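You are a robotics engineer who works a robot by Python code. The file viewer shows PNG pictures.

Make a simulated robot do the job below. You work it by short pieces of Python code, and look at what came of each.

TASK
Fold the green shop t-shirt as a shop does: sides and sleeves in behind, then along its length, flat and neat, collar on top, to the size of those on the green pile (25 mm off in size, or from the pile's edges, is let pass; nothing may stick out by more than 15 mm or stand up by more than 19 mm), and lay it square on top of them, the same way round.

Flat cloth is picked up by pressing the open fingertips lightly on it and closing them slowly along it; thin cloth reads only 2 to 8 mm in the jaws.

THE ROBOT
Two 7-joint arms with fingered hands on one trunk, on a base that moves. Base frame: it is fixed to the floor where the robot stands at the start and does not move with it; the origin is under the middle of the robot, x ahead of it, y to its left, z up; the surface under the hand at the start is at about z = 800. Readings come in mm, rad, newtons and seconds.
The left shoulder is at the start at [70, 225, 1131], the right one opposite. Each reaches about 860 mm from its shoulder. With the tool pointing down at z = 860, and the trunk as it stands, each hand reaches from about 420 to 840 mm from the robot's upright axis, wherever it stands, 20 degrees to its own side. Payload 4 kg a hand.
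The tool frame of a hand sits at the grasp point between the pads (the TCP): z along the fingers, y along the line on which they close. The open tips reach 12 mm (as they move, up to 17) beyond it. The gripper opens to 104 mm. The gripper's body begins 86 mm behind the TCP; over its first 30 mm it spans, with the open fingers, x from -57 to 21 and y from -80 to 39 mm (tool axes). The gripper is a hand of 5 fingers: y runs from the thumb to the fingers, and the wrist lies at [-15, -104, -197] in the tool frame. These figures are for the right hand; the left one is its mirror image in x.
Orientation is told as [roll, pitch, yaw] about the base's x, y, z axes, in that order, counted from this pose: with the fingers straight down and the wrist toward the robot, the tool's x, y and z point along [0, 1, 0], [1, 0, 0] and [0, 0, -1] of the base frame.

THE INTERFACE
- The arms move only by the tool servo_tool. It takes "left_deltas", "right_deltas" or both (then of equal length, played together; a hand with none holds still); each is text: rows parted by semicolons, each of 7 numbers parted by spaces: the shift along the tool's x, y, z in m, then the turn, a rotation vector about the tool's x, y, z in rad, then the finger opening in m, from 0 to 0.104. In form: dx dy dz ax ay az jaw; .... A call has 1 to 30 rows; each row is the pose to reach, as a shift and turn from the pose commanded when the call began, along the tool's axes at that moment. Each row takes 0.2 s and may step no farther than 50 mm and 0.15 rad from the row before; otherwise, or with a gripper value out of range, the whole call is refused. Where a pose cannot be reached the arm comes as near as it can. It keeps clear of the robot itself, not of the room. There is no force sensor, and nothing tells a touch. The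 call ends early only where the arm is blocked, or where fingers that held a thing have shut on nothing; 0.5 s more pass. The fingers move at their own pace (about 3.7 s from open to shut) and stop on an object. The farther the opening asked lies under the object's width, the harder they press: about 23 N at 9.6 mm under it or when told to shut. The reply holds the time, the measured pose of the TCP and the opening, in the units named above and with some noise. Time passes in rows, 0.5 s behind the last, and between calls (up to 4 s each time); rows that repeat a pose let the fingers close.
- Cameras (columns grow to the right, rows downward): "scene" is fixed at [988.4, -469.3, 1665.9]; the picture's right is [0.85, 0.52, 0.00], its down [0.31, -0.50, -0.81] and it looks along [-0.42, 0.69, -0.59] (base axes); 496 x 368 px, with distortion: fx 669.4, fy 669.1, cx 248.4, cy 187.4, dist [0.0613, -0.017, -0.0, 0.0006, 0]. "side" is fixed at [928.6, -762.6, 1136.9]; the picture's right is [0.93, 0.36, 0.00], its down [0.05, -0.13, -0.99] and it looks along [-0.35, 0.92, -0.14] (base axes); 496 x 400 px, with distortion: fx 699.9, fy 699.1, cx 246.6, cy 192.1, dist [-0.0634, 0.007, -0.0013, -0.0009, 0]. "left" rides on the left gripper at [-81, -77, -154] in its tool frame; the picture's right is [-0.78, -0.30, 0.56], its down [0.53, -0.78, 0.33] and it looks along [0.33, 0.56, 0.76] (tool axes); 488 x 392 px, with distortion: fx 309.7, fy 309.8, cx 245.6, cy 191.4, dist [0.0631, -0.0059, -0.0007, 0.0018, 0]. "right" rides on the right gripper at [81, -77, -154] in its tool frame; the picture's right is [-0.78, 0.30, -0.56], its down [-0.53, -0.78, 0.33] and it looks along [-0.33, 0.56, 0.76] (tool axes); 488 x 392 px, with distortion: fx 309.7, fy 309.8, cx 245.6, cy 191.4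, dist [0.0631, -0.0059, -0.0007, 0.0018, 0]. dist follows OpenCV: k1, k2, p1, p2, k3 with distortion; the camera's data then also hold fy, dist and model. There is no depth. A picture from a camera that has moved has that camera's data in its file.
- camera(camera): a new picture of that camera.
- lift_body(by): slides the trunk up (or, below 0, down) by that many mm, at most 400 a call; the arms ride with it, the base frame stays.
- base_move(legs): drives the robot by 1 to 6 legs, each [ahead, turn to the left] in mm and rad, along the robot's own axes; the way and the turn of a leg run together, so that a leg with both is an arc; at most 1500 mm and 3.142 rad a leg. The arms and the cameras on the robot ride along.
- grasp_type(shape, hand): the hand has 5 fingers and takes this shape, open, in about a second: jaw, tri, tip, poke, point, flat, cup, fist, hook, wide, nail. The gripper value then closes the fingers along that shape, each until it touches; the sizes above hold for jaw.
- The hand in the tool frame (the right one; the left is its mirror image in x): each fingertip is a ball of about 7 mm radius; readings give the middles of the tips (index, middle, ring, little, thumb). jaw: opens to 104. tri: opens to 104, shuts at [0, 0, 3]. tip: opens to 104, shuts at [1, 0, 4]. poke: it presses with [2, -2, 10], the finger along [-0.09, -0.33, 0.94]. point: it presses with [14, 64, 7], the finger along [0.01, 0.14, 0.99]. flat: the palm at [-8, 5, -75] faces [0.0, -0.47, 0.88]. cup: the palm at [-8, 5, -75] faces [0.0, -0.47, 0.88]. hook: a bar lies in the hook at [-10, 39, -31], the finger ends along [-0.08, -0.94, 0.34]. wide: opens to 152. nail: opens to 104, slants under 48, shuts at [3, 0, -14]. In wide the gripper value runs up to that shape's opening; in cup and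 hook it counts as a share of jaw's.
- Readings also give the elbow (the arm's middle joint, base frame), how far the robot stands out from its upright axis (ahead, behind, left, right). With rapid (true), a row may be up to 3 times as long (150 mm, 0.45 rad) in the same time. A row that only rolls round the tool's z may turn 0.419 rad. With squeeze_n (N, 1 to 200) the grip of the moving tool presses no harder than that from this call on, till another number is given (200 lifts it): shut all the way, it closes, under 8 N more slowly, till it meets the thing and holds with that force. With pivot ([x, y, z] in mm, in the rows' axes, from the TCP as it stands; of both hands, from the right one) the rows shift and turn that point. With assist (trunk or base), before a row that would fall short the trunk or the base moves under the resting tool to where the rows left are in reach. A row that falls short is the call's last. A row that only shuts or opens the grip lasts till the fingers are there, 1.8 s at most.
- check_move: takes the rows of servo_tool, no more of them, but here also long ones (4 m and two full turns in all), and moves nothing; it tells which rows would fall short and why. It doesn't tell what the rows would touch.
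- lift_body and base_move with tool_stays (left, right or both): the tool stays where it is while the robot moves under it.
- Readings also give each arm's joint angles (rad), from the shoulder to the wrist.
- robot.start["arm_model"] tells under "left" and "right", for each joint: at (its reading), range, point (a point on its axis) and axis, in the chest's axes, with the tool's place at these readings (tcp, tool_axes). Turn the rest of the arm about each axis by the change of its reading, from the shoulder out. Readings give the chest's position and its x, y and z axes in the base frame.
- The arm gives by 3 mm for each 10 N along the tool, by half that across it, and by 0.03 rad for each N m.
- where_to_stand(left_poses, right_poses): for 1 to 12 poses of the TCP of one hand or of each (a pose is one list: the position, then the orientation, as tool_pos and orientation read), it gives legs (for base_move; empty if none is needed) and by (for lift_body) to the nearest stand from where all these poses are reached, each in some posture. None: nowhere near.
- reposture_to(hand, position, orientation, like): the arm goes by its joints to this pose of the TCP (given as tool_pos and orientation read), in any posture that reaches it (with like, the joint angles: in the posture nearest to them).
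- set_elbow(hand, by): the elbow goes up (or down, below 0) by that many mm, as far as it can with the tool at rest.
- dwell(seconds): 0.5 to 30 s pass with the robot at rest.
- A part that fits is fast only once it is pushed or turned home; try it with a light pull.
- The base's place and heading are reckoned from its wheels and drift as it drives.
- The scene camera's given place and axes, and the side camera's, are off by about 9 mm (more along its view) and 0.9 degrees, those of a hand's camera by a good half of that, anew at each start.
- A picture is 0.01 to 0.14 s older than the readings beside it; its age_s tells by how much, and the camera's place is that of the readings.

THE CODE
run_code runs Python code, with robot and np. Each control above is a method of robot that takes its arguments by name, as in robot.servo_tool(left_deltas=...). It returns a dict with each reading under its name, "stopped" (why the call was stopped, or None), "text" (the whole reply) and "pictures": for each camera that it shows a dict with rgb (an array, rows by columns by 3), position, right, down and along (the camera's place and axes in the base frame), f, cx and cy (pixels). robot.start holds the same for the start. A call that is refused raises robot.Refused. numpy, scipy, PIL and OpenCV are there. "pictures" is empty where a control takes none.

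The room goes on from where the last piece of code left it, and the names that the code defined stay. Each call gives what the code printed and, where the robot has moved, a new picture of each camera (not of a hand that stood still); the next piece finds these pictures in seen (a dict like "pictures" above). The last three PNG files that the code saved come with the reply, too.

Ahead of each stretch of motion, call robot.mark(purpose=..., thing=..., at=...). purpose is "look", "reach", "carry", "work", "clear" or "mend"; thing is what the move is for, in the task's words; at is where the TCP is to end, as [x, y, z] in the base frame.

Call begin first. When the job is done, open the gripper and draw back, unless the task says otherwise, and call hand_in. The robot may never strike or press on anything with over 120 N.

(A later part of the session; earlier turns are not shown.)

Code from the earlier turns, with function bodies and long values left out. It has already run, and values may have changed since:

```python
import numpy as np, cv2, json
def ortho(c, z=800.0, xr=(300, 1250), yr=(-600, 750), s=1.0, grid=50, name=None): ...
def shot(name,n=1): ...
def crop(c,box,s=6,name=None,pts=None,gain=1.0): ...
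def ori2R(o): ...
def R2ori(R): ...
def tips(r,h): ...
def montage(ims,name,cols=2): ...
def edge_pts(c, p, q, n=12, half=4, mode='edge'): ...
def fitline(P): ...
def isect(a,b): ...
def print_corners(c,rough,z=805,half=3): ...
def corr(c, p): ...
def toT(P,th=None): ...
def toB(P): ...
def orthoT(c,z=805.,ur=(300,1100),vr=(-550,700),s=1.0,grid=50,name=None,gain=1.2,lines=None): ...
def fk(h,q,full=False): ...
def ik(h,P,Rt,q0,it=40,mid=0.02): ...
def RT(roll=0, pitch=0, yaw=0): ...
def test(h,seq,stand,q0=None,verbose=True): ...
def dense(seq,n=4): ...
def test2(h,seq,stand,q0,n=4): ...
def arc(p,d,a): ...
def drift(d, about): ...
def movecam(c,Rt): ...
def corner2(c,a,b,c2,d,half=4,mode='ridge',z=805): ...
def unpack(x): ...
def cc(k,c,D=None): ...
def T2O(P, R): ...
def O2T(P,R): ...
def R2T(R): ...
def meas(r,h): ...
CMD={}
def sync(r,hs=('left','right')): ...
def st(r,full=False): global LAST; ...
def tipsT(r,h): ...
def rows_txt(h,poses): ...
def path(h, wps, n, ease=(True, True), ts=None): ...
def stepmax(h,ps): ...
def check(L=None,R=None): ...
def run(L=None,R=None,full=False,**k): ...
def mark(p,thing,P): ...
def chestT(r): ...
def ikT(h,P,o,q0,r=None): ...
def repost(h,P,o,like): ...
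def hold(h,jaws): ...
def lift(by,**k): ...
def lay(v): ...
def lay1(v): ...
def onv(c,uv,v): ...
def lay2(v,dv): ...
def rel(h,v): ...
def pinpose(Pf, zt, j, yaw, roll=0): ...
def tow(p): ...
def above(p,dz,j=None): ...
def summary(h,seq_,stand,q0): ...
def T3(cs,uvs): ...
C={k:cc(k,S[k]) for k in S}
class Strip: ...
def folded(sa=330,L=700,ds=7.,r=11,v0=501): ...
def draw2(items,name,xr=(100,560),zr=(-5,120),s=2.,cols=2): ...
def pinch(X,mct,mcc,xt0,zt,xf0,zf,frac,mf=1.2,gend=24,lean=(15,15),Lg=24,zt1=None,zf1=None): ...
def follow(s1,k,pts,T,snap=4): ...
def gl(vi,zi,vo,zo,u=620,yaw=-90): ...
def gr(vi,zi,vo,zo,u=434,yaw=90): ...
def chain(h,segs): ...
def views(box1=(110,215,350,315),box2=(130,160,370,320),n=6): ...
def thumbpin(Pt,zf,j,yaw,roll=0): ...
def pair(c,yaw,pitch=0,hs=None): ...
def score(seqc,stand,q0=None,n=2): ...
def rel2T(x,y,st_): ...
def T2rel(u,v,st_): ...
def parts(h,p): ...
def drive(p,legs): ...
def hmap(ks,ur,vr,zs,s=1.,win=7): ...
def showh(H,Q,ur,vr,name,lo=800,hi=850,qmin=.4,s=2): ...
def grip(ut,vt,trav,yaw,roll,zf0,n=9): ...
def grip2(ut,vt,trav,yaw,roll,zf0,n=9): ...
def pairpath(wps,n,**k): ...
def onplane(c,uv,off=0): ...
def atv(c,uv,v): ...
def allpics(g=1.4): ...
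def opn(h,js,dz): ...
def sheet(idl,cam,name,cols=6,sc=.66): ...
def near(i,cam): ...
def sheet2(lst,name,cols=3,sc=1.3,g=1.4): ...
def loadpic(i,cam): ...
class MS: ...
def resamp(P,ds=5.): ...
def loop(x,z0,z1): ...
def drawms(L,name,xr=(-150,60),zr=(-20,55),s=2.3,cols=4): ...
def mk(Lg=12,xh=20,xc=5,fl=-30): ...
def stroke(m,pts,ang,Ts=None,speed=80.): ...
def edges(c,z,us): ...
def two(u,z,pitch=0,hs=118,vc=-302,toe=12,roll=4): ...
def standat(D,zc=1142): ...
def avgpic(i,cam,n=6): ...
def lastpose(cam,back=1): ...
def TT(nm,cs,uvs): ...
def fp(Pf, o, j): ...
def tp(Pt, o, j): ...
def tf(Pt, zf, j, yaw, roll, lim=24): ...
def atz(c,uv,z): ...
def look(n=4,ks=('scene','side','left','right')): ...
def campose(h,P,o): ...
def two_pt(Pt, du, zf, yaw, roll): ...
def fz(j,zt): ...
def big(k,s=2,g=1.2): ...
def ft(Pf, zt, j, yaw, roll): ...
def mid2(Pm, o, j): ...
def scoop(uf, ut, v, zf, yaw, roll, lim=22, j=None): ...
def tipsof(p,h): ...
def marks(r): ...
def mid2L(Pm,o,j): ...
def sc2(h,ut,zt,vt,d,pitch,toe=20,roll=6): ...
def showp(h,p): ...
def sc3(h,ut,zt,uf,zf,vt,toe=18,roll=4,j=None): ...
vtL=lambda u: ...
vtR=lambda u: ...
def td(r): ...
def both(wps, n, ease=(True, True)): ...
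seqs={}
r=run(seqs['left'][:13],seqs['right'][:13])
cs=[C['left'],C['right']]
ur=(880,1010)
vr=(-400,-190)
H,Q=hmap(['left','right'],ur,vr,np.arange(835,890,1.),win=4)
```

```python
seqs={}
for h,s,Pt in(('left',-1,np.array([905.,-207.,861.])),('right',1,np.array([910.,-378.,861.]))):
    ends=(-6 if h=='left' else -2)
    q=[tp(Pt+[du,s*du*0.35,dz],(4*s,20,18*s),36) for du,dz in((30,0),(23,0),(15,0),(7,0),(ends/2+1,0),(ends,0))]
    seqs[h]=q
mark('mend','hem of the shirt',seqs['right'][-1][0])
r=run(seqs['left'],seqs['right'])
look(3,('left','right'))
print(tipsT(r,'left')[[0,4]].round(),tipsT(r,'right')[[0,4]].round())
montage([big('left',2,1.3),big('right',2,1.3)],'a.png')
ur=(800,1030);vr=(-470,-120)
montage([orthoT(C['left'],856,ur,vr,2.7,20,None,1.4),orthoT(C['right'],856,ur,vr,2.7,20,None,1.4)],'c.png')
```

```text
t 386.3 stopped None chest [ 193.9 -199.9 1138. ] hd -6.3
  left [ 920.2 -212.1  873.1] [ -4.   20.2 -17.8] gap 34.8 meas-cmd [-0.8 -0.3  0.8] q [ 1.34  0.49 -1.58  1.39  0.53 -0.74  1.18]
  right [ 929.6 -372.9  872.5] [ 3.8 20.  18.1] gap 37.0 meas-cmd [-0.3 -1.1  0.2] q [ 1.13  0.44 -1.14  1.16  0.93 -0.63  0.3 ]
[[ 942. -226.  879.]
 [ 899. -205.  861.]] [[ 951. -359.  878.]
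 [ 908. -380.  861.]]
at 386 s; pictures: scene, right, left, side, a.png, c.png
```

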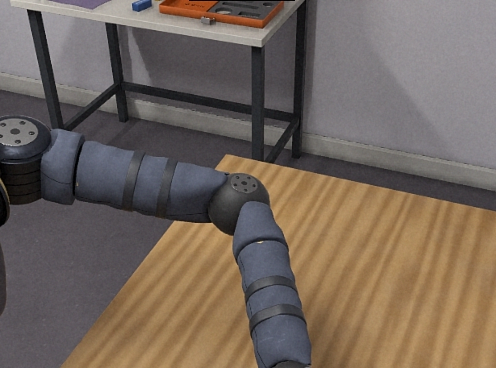

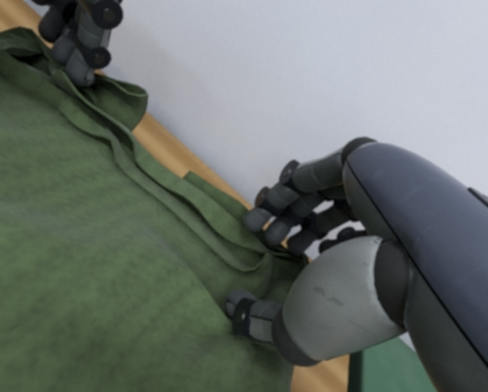

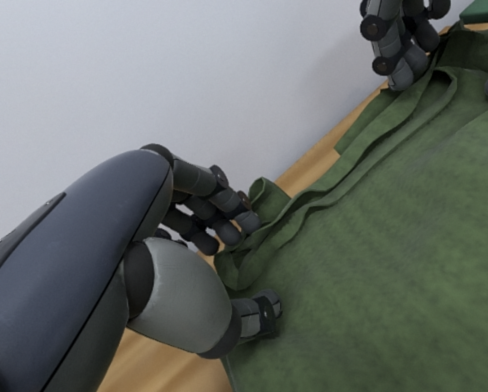

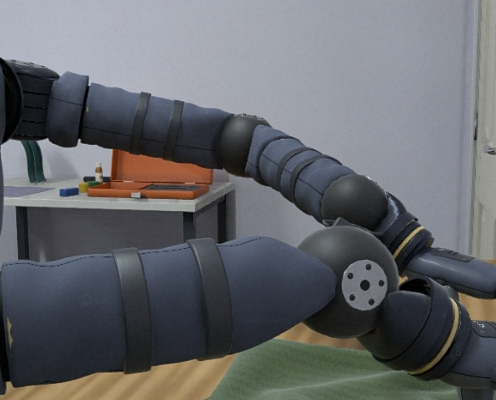

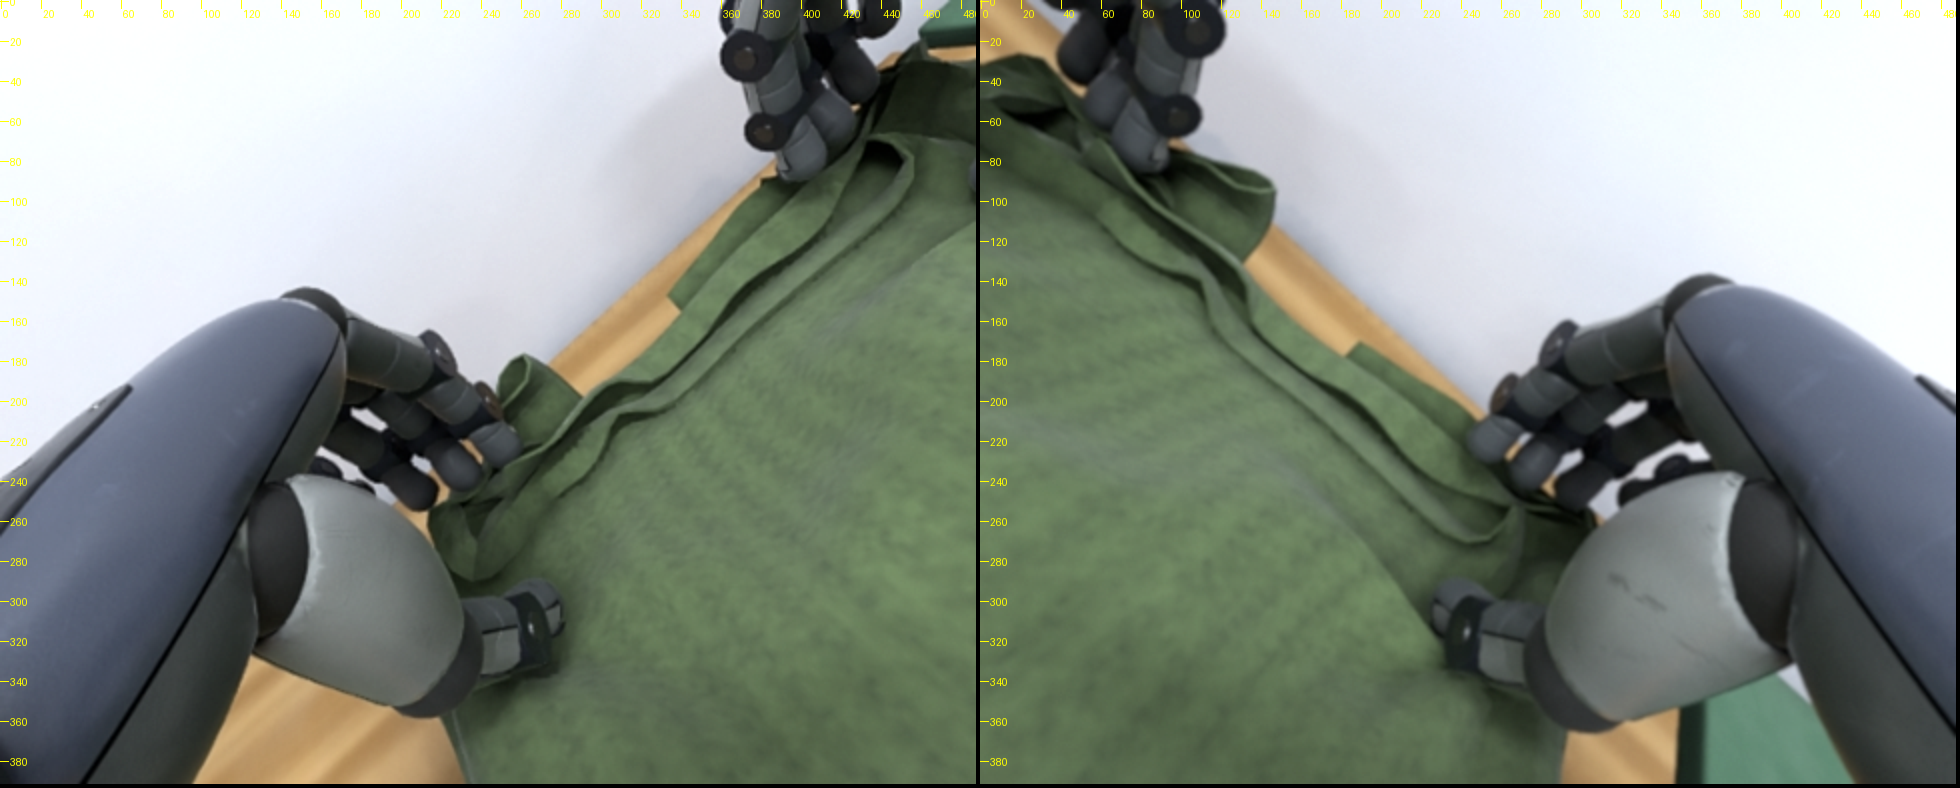

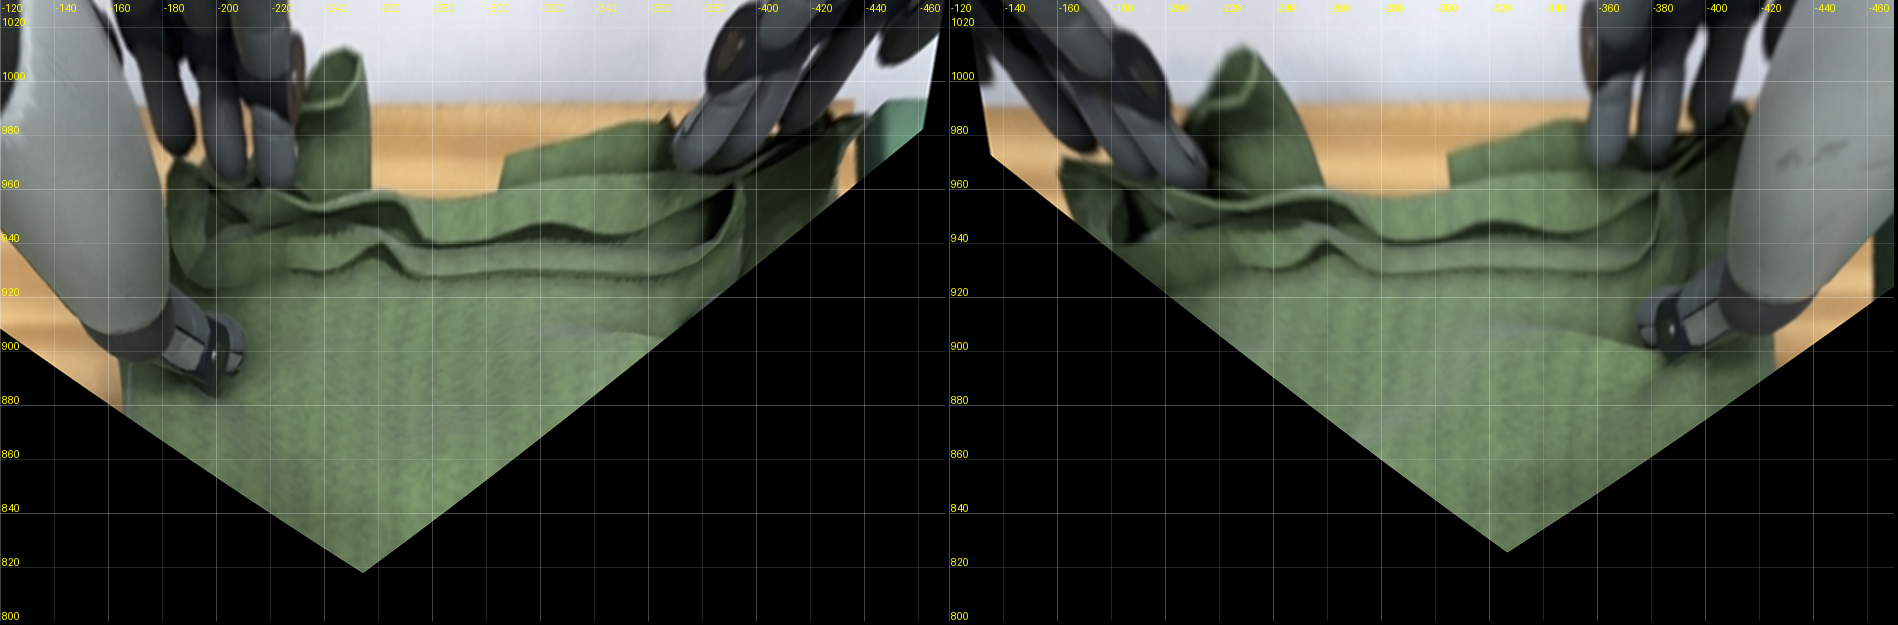

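```python
seqs={}
for h,s in(('left',-1),('right',1)):
    P=CMD[h][0]
    seqs[h]=path(h,[(P+[6,0,22],(4*s,24,18*s),42),(P+[-5,-s*6,60],(4*s,17,16*s),48),((840,-295-s*94,990),(4*s,0,12*s),54),((725,-295-s*98,1035),(4*s,-10,10*s),60)],17)
mark('clear','hem of the shirt',(725,-295,1035))
r=run(seqs['left'],seqs['right'])
look(4)
C14=dict(C)
montage([big('left',2,1.3),big('right',2,1.3)],'a.png')
ur=(560,1030);vr=(-500,-100)
montage([orthoT(C['left'],856,ur,vr,2,50,None,1.3),orthoT(C['right'],856,ur,vr,2,50,None,1.3)],'c.png')
ur=(590,1020);vr=(-470,-140)
H,Q=hmap(['left','right'],ur,vr,np.arange(820,900,1.),win=5)
showh(H,Q,ur,vr,'b.png',840,890,s=3)
```

```text
t 390.2 stopped None chest [ 193.6 -199.8 1137.5] hd -6.3
  left [ 723.9 -196.6 1035.9] [ -4.   -9.5 -10. ] gap 59.6 meas-cmd [-1.1  0.4  0.9] q [ 1.74  0.57 -1.45  1.83  1.34 -1.52  1.24]
  right [ 723.8 -393.  1035.1] [ 3.8 -9.7  9.6] gap 58.1 meas-cmd [-1.2  0.   0.1] q [ 1.46  0.67 -1.08  1.77  1.27 -1.61  0.75]
at 390 s; pictures: scene, right, left, side, a.png, c.png, b.png
```

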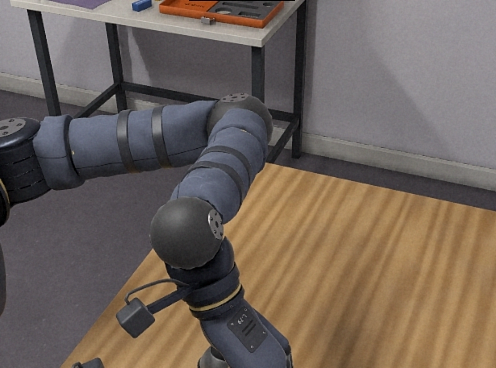

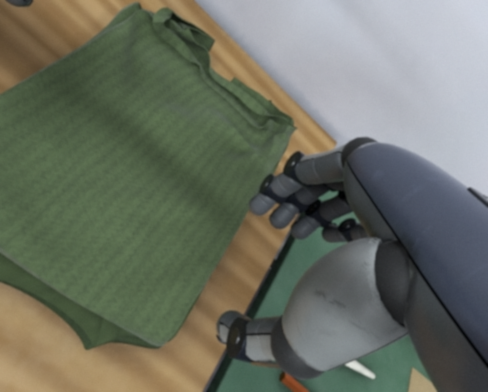

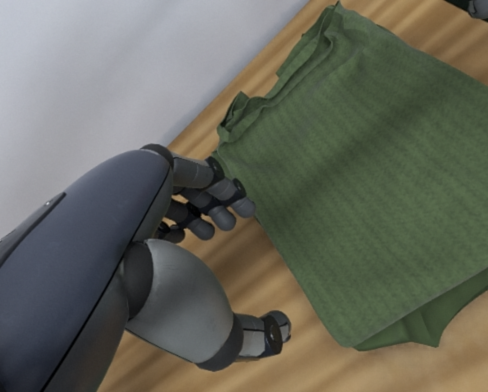

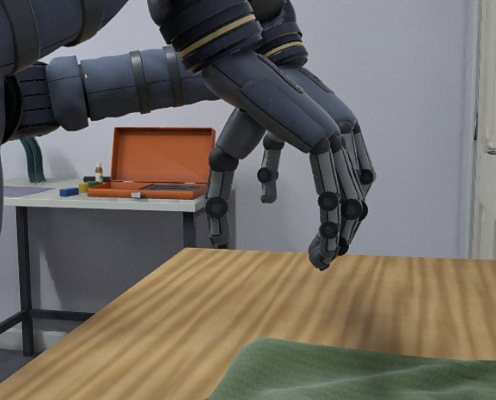

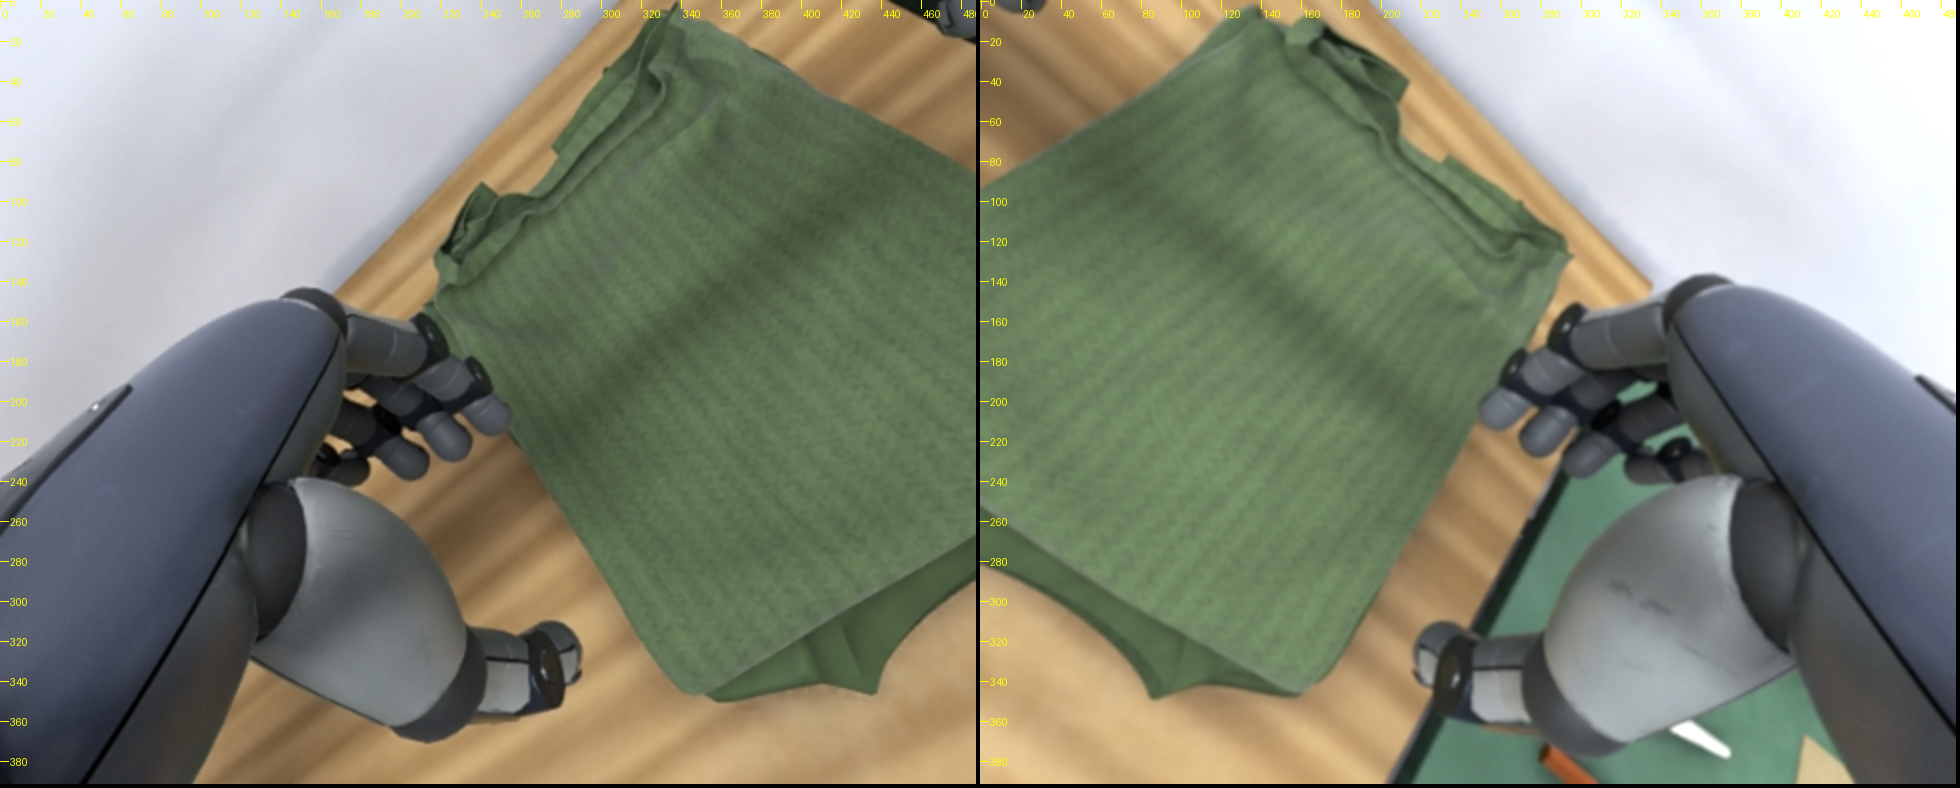

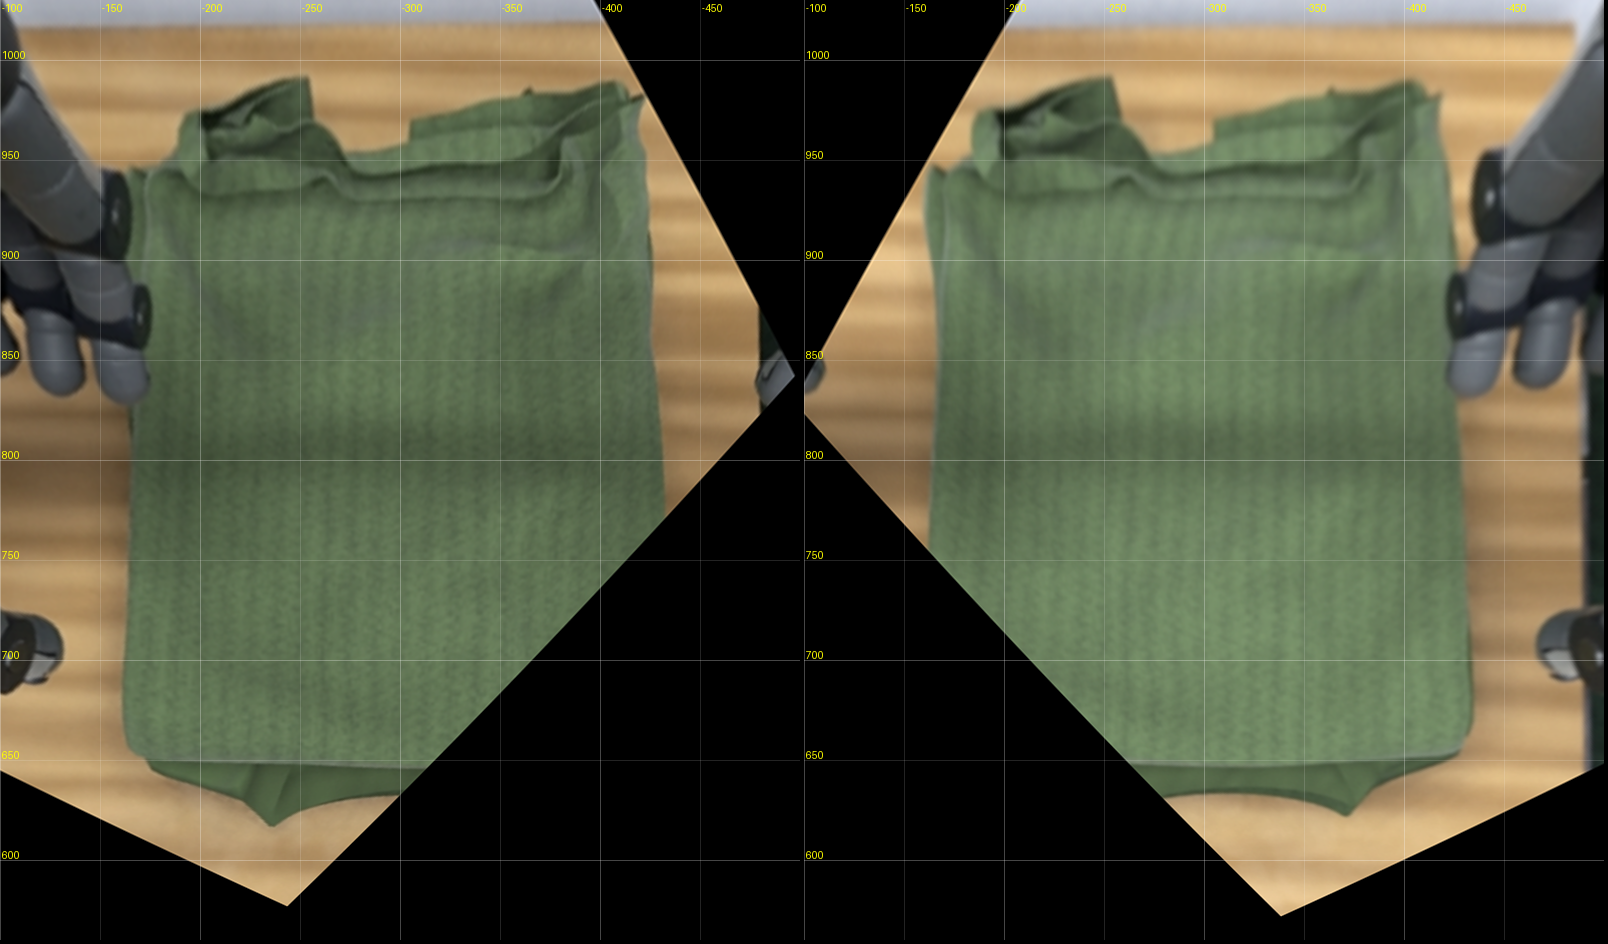

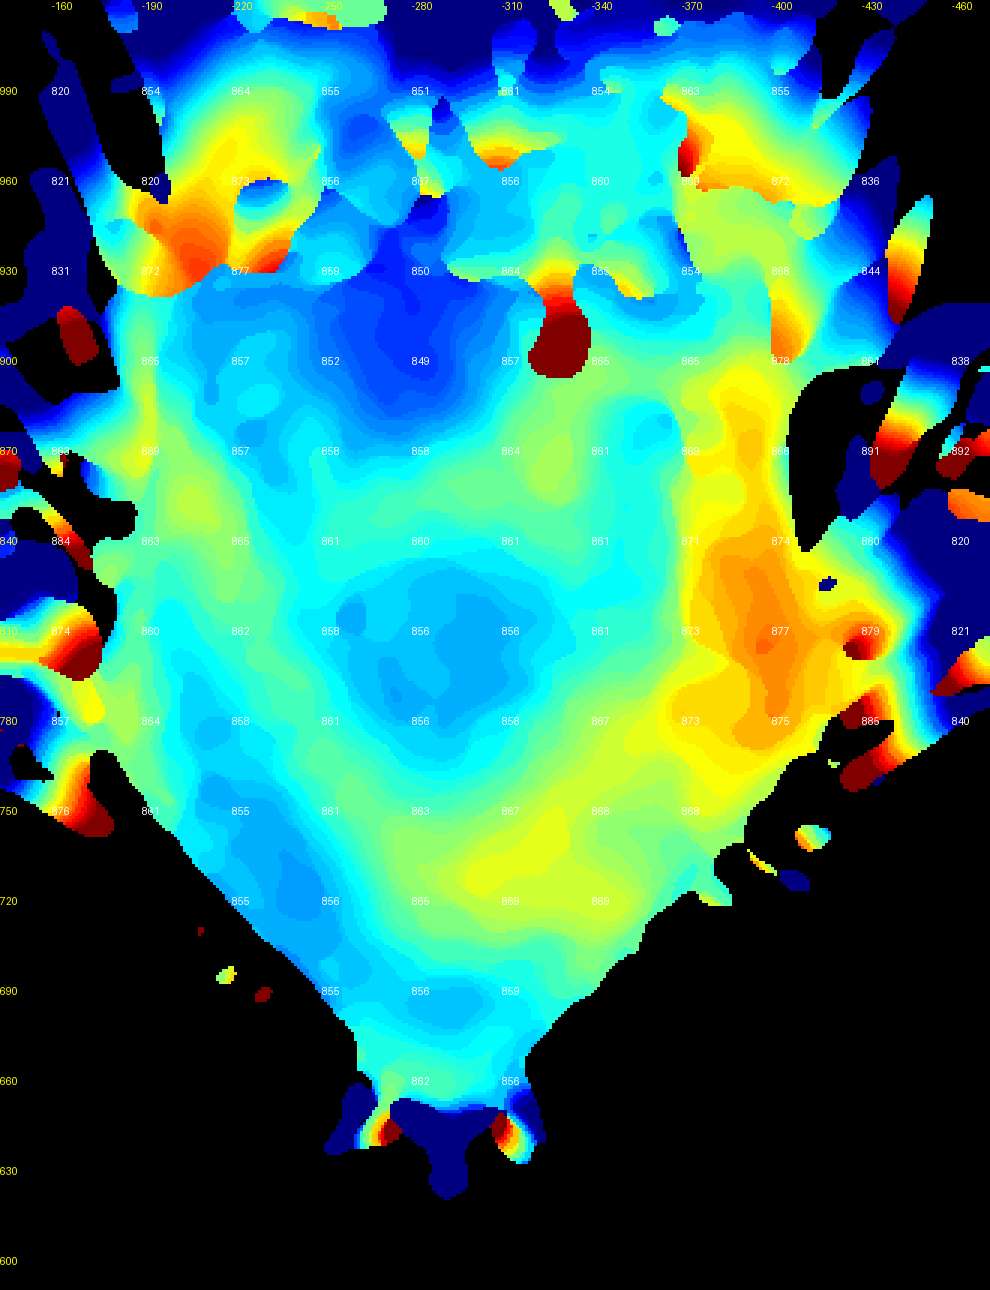

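```python
oL,oR=(-2,-4,-10),(2,-4,10)
aL=mid2L((700,-195,854.5),oL,50); aR=mid2((702,-402,854.5),oR,50)
showp('left',aL); showp('right',aR)
Lr=path('left',[above(aL,45),above(aL,0)],10); Rr=path('right',[above(aR,45),above(aR,0)],10)
mark('mend','hem half of the shirt',aR[0]-[38,0,0])
r=run(Lr,Rr)
print(tipsT(r,'left').round(1)); print(tipsT(r,'right').round(1))
look(3,('left','right'))
montage([big('left',2,1.3),big('right',2,1.3)],'a.png')
```

```text
left [ 667.9 -191.7  860.8] 50.0 idx [ 698.6 -203.4  855. ] mid [ 701.5 -186.6  854.4] th [ 635.8 -186.2  860.3]
right [ 669.9 -405.3  860.8] 50.0 idx [ 700.6 -393.6  855. ] mid [ 703.5 -410.4  854.4] th [ 637.8 -410.8  860.3]
t 392.7 stopped None chest [ 193.  -199.7 1137.8] hd -6.3
  left [ 667.1 -191.8  862.2] [-1.9 -4.  -9.8] gap 50.7 meas-cmd [-0.8 -0.1  1.4] q [ 1.46  0.61 -1.7   2.13  0.81 -1.4   1.58]
  right [ 669.4 -405.   863.3] [ 2.1 -3.9  9.9] gap 50.3 meas-cmd [-0.5  0.3  2.5] q [ 1.09  0.88 -1.25  2.09  0.86 -1.27  0.91]
[[ 697.4 -203.1  856.3]
 [ 700.  -186.8  855.5]
 [ 702.4 -169.9  859.2]
 [ 709.7 -154.6  870.9]
 [ 635.2 -186.1  861.6]]
[[ 699.7 -394.6  857.3]
 [ 702.4 -410.   856.1]
 [ 705.8 -427.4  858.9]
 [ 712.1 -441.6  871.4]
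 [ 636.5 -410.6  862.7]]
at 393 s; pictures: scene, right, left, side, a.png
```

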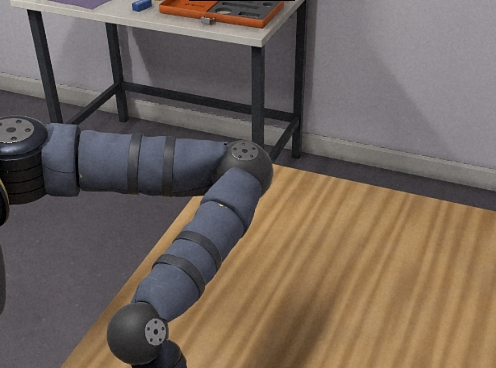

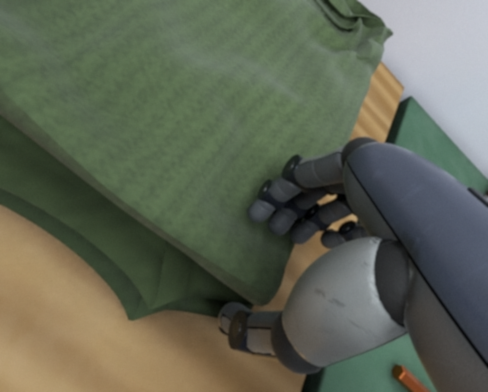

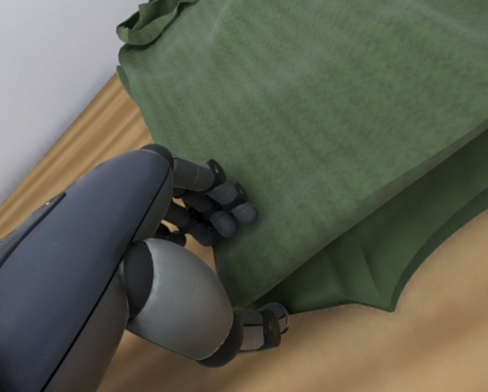

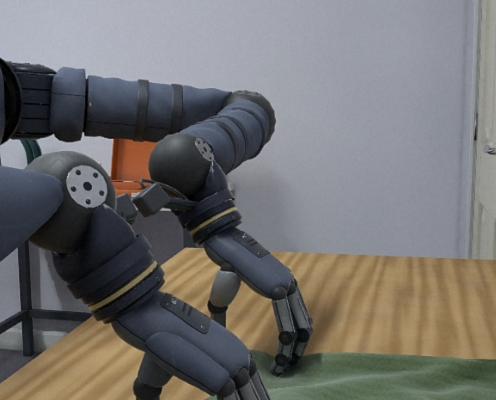

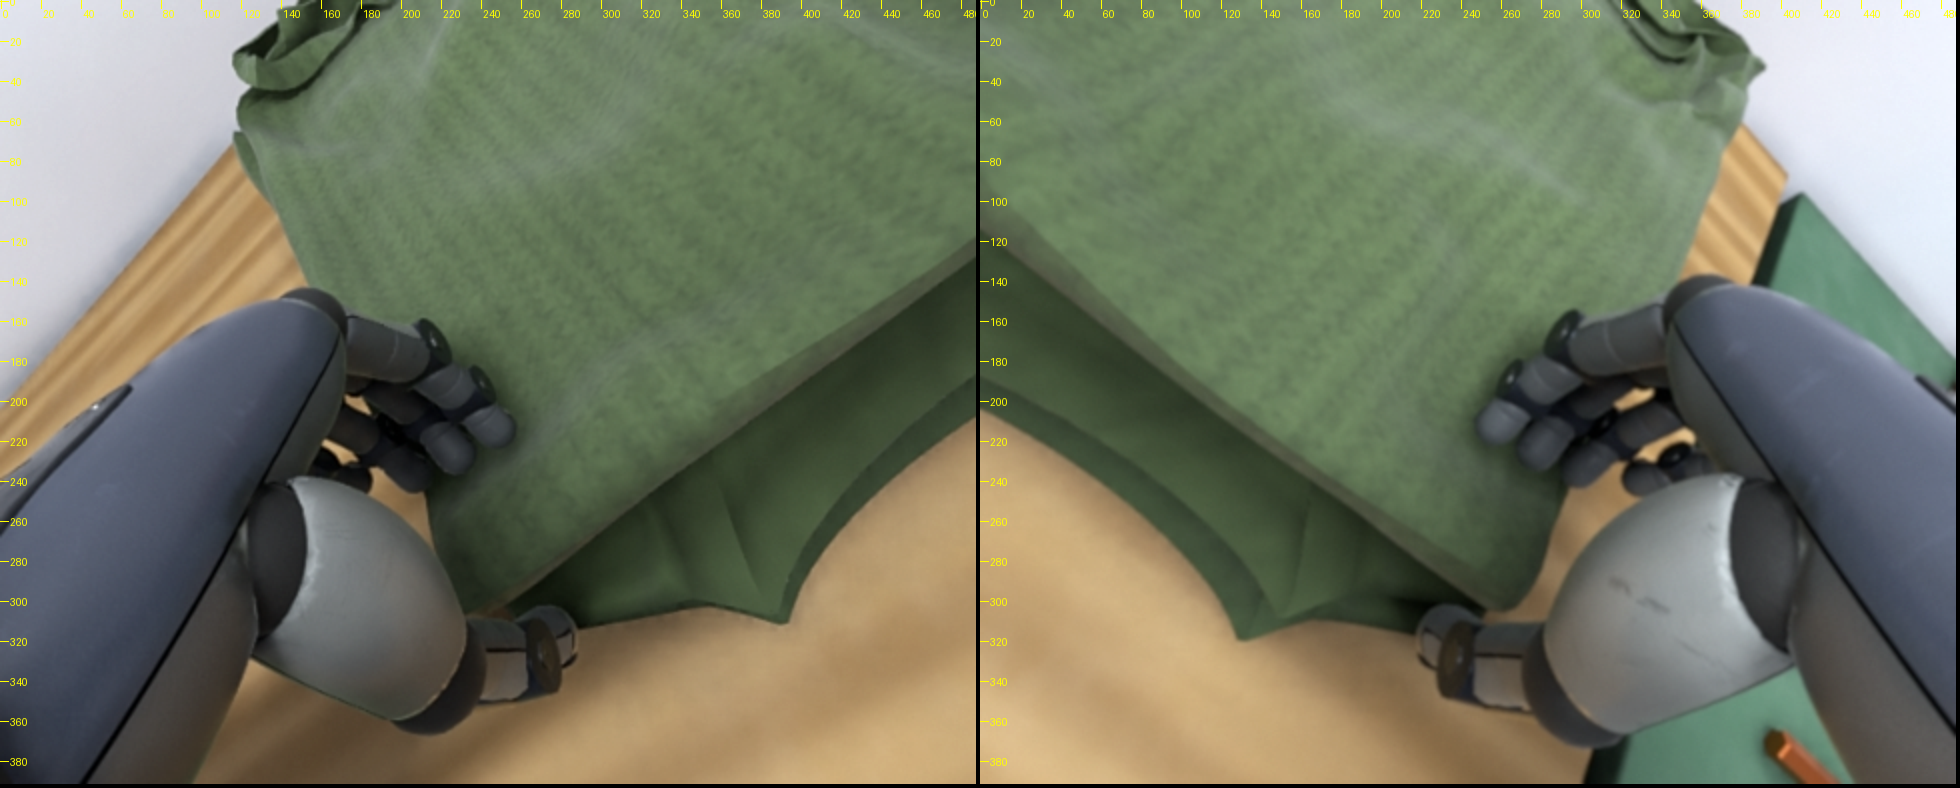

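```python
Cb=dict(C)
Lr=path('left',[(aL[0]+[-22,0,0],oL,50)],5); Rr=path('right',[(aR[0]+[-22,0,0.8],oR,50)],5)
r=run(Lr,Rr)
look(3,('left','right'))
montage([big('left',2,1.3),big('right',2,1.3)],'a.png')
ur=(590,1060);vr=(-470,-120)
montage([orthoT(Cb['left'],860,ur,vr,1.4,50,None,1.4),orthoT(C['left'],860,ur,vr,1.4,50,None,1.4),orthoT(Cb['right'],860,ur,vr,1.4,50,None,1.4),orthoT(C['right'],860,ur,vr,1.4,50,None,1.4)],'c.png',4)
```

```text
t 394.3 stopped None chest [ 193.9 -199.7 1137.7] hd -6.3
  left [ 646.1 -191.8  862.1] [-1.9 -3.9 -9.8] gap 51.1 meas-cmd [ 0.2 -0.1  1.3] q [ 1.45  0.6  -1.7   2.2   0.79 -1.45  1.64]
  right [ 648.7 -404.8  863.2] [ 2.1 -3.7  9.9] gap 51.1 meas-cmd [0.8 0.4 1.6] q [ 1.07  0.92 -1.24  2.17  0.84 -1.29  0.95]
at 396 s; pictures: scene, right, left, side, a.png, c.png
```

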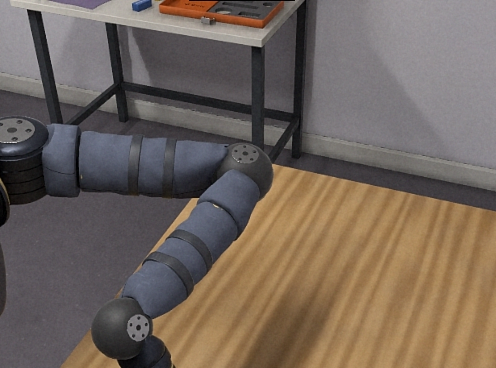

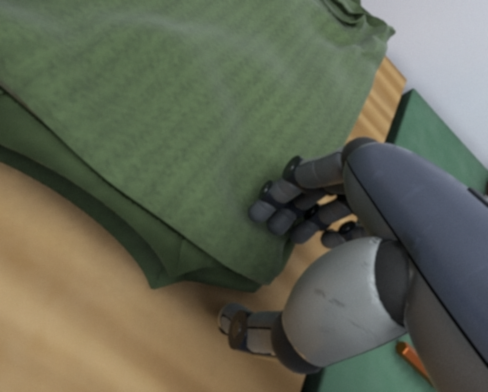

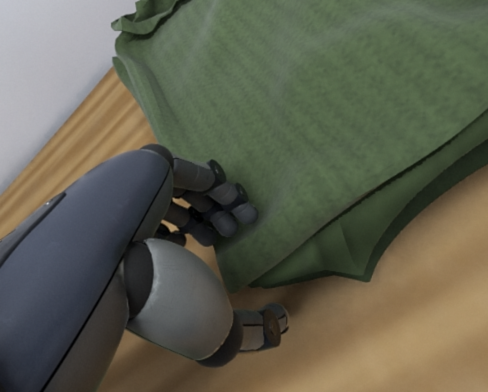

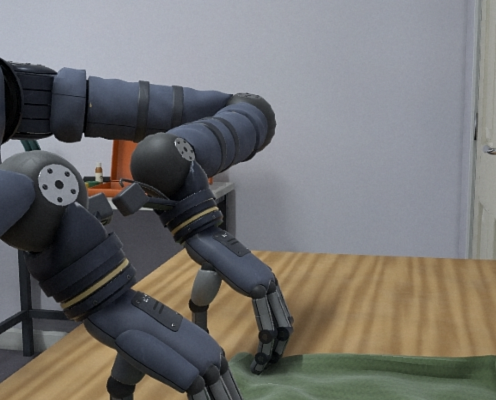

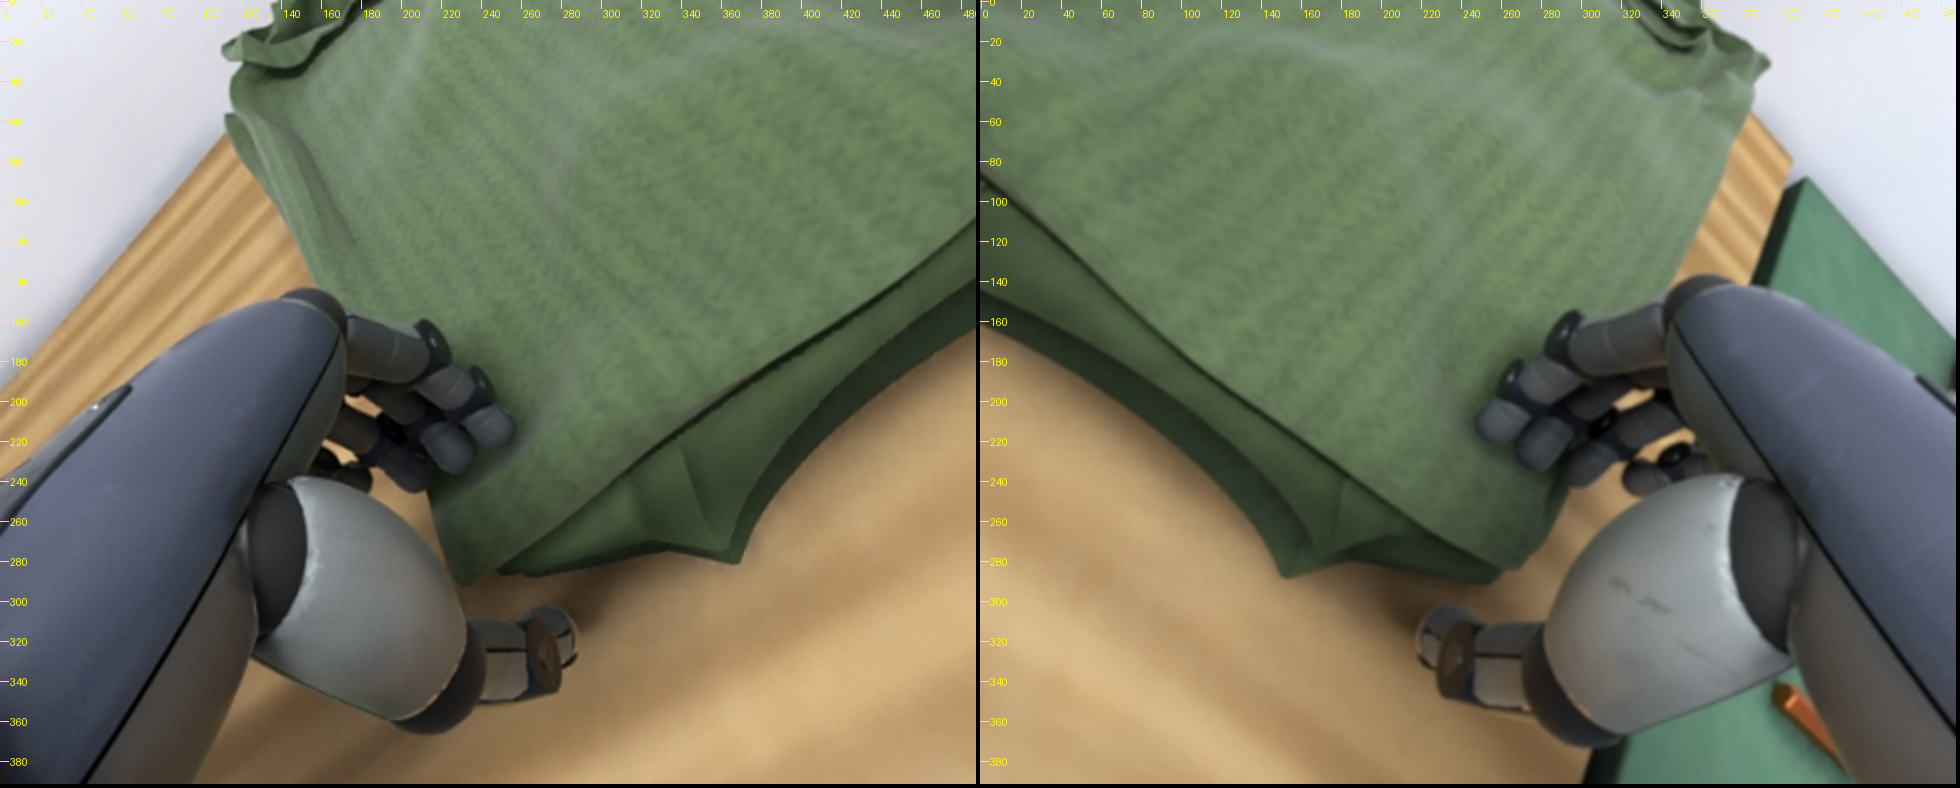

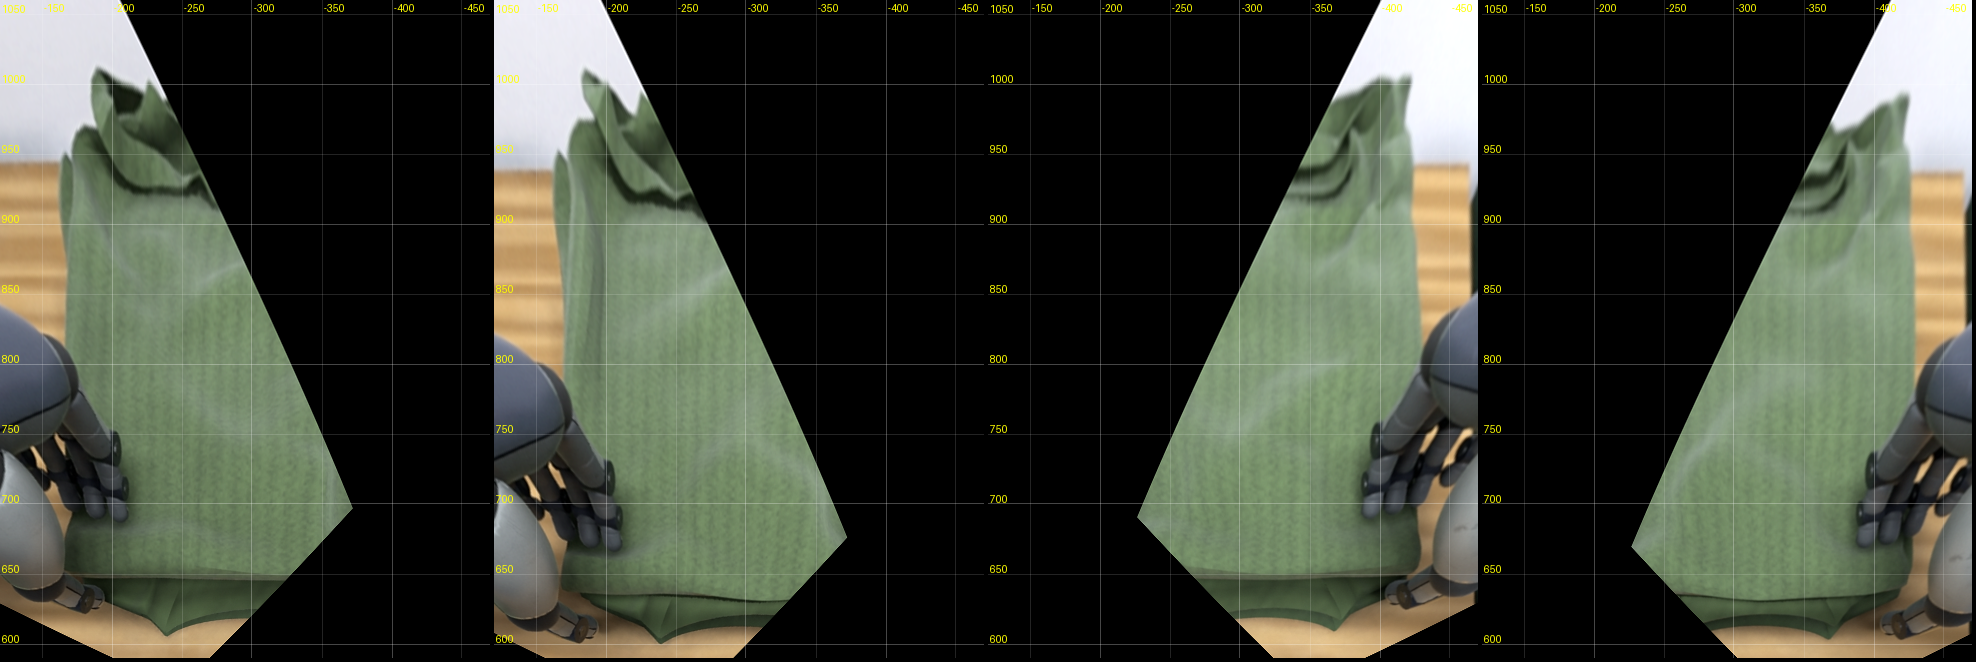

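```python
Lr=path('left',[(aL[0]+[-49,0,-0.3],oL,50)],6); Rr=path('right',[(aR[0]+[-47,0,0.8],oR,50)],6)
r=run(Lr,Rr)
look(3,('left','right'))
montage([big('left',2,1.3),big('right',2,1.3)],'a.png')
ur=(570,1060);vr=(-470,-120)
montage([orthoT(Cb['left'],860,ur,vr,1.4,50,None,1.4),orthoT(C['left'],860,ur,vr,1.4,50,None,1.4),orthoT(Cb['right'],860,ur,vr,1.4,50,None,1.4),orthoT(C['right'],860,ur,vr,1.4,50,None,1.4)],'c.png',4)
```

```text
t 398.2 stopped None chest [ 193.8 -199.7 1138.2] hd -6.3
  left [ 618.5 -191.4  861.5] [-1.9 -3.9 -9.8] gap 51.1 meas-cmd [-0.4  0.3  1. ] q [ 1.44  0.59 -1.72  2.28  0.77 -1.51  1.71]
  right [ 623.6 -404.8  863.4] [ 2.  -3.6  9.9] gap 50.0 meas-cmd [0.6 0.4 1.8] q [ 1.05  0.96 -1.24  2.26  0.82 -1.3   1.  ]
at 398 s; pictures: scene, right, left, side, a.png, c.png
```

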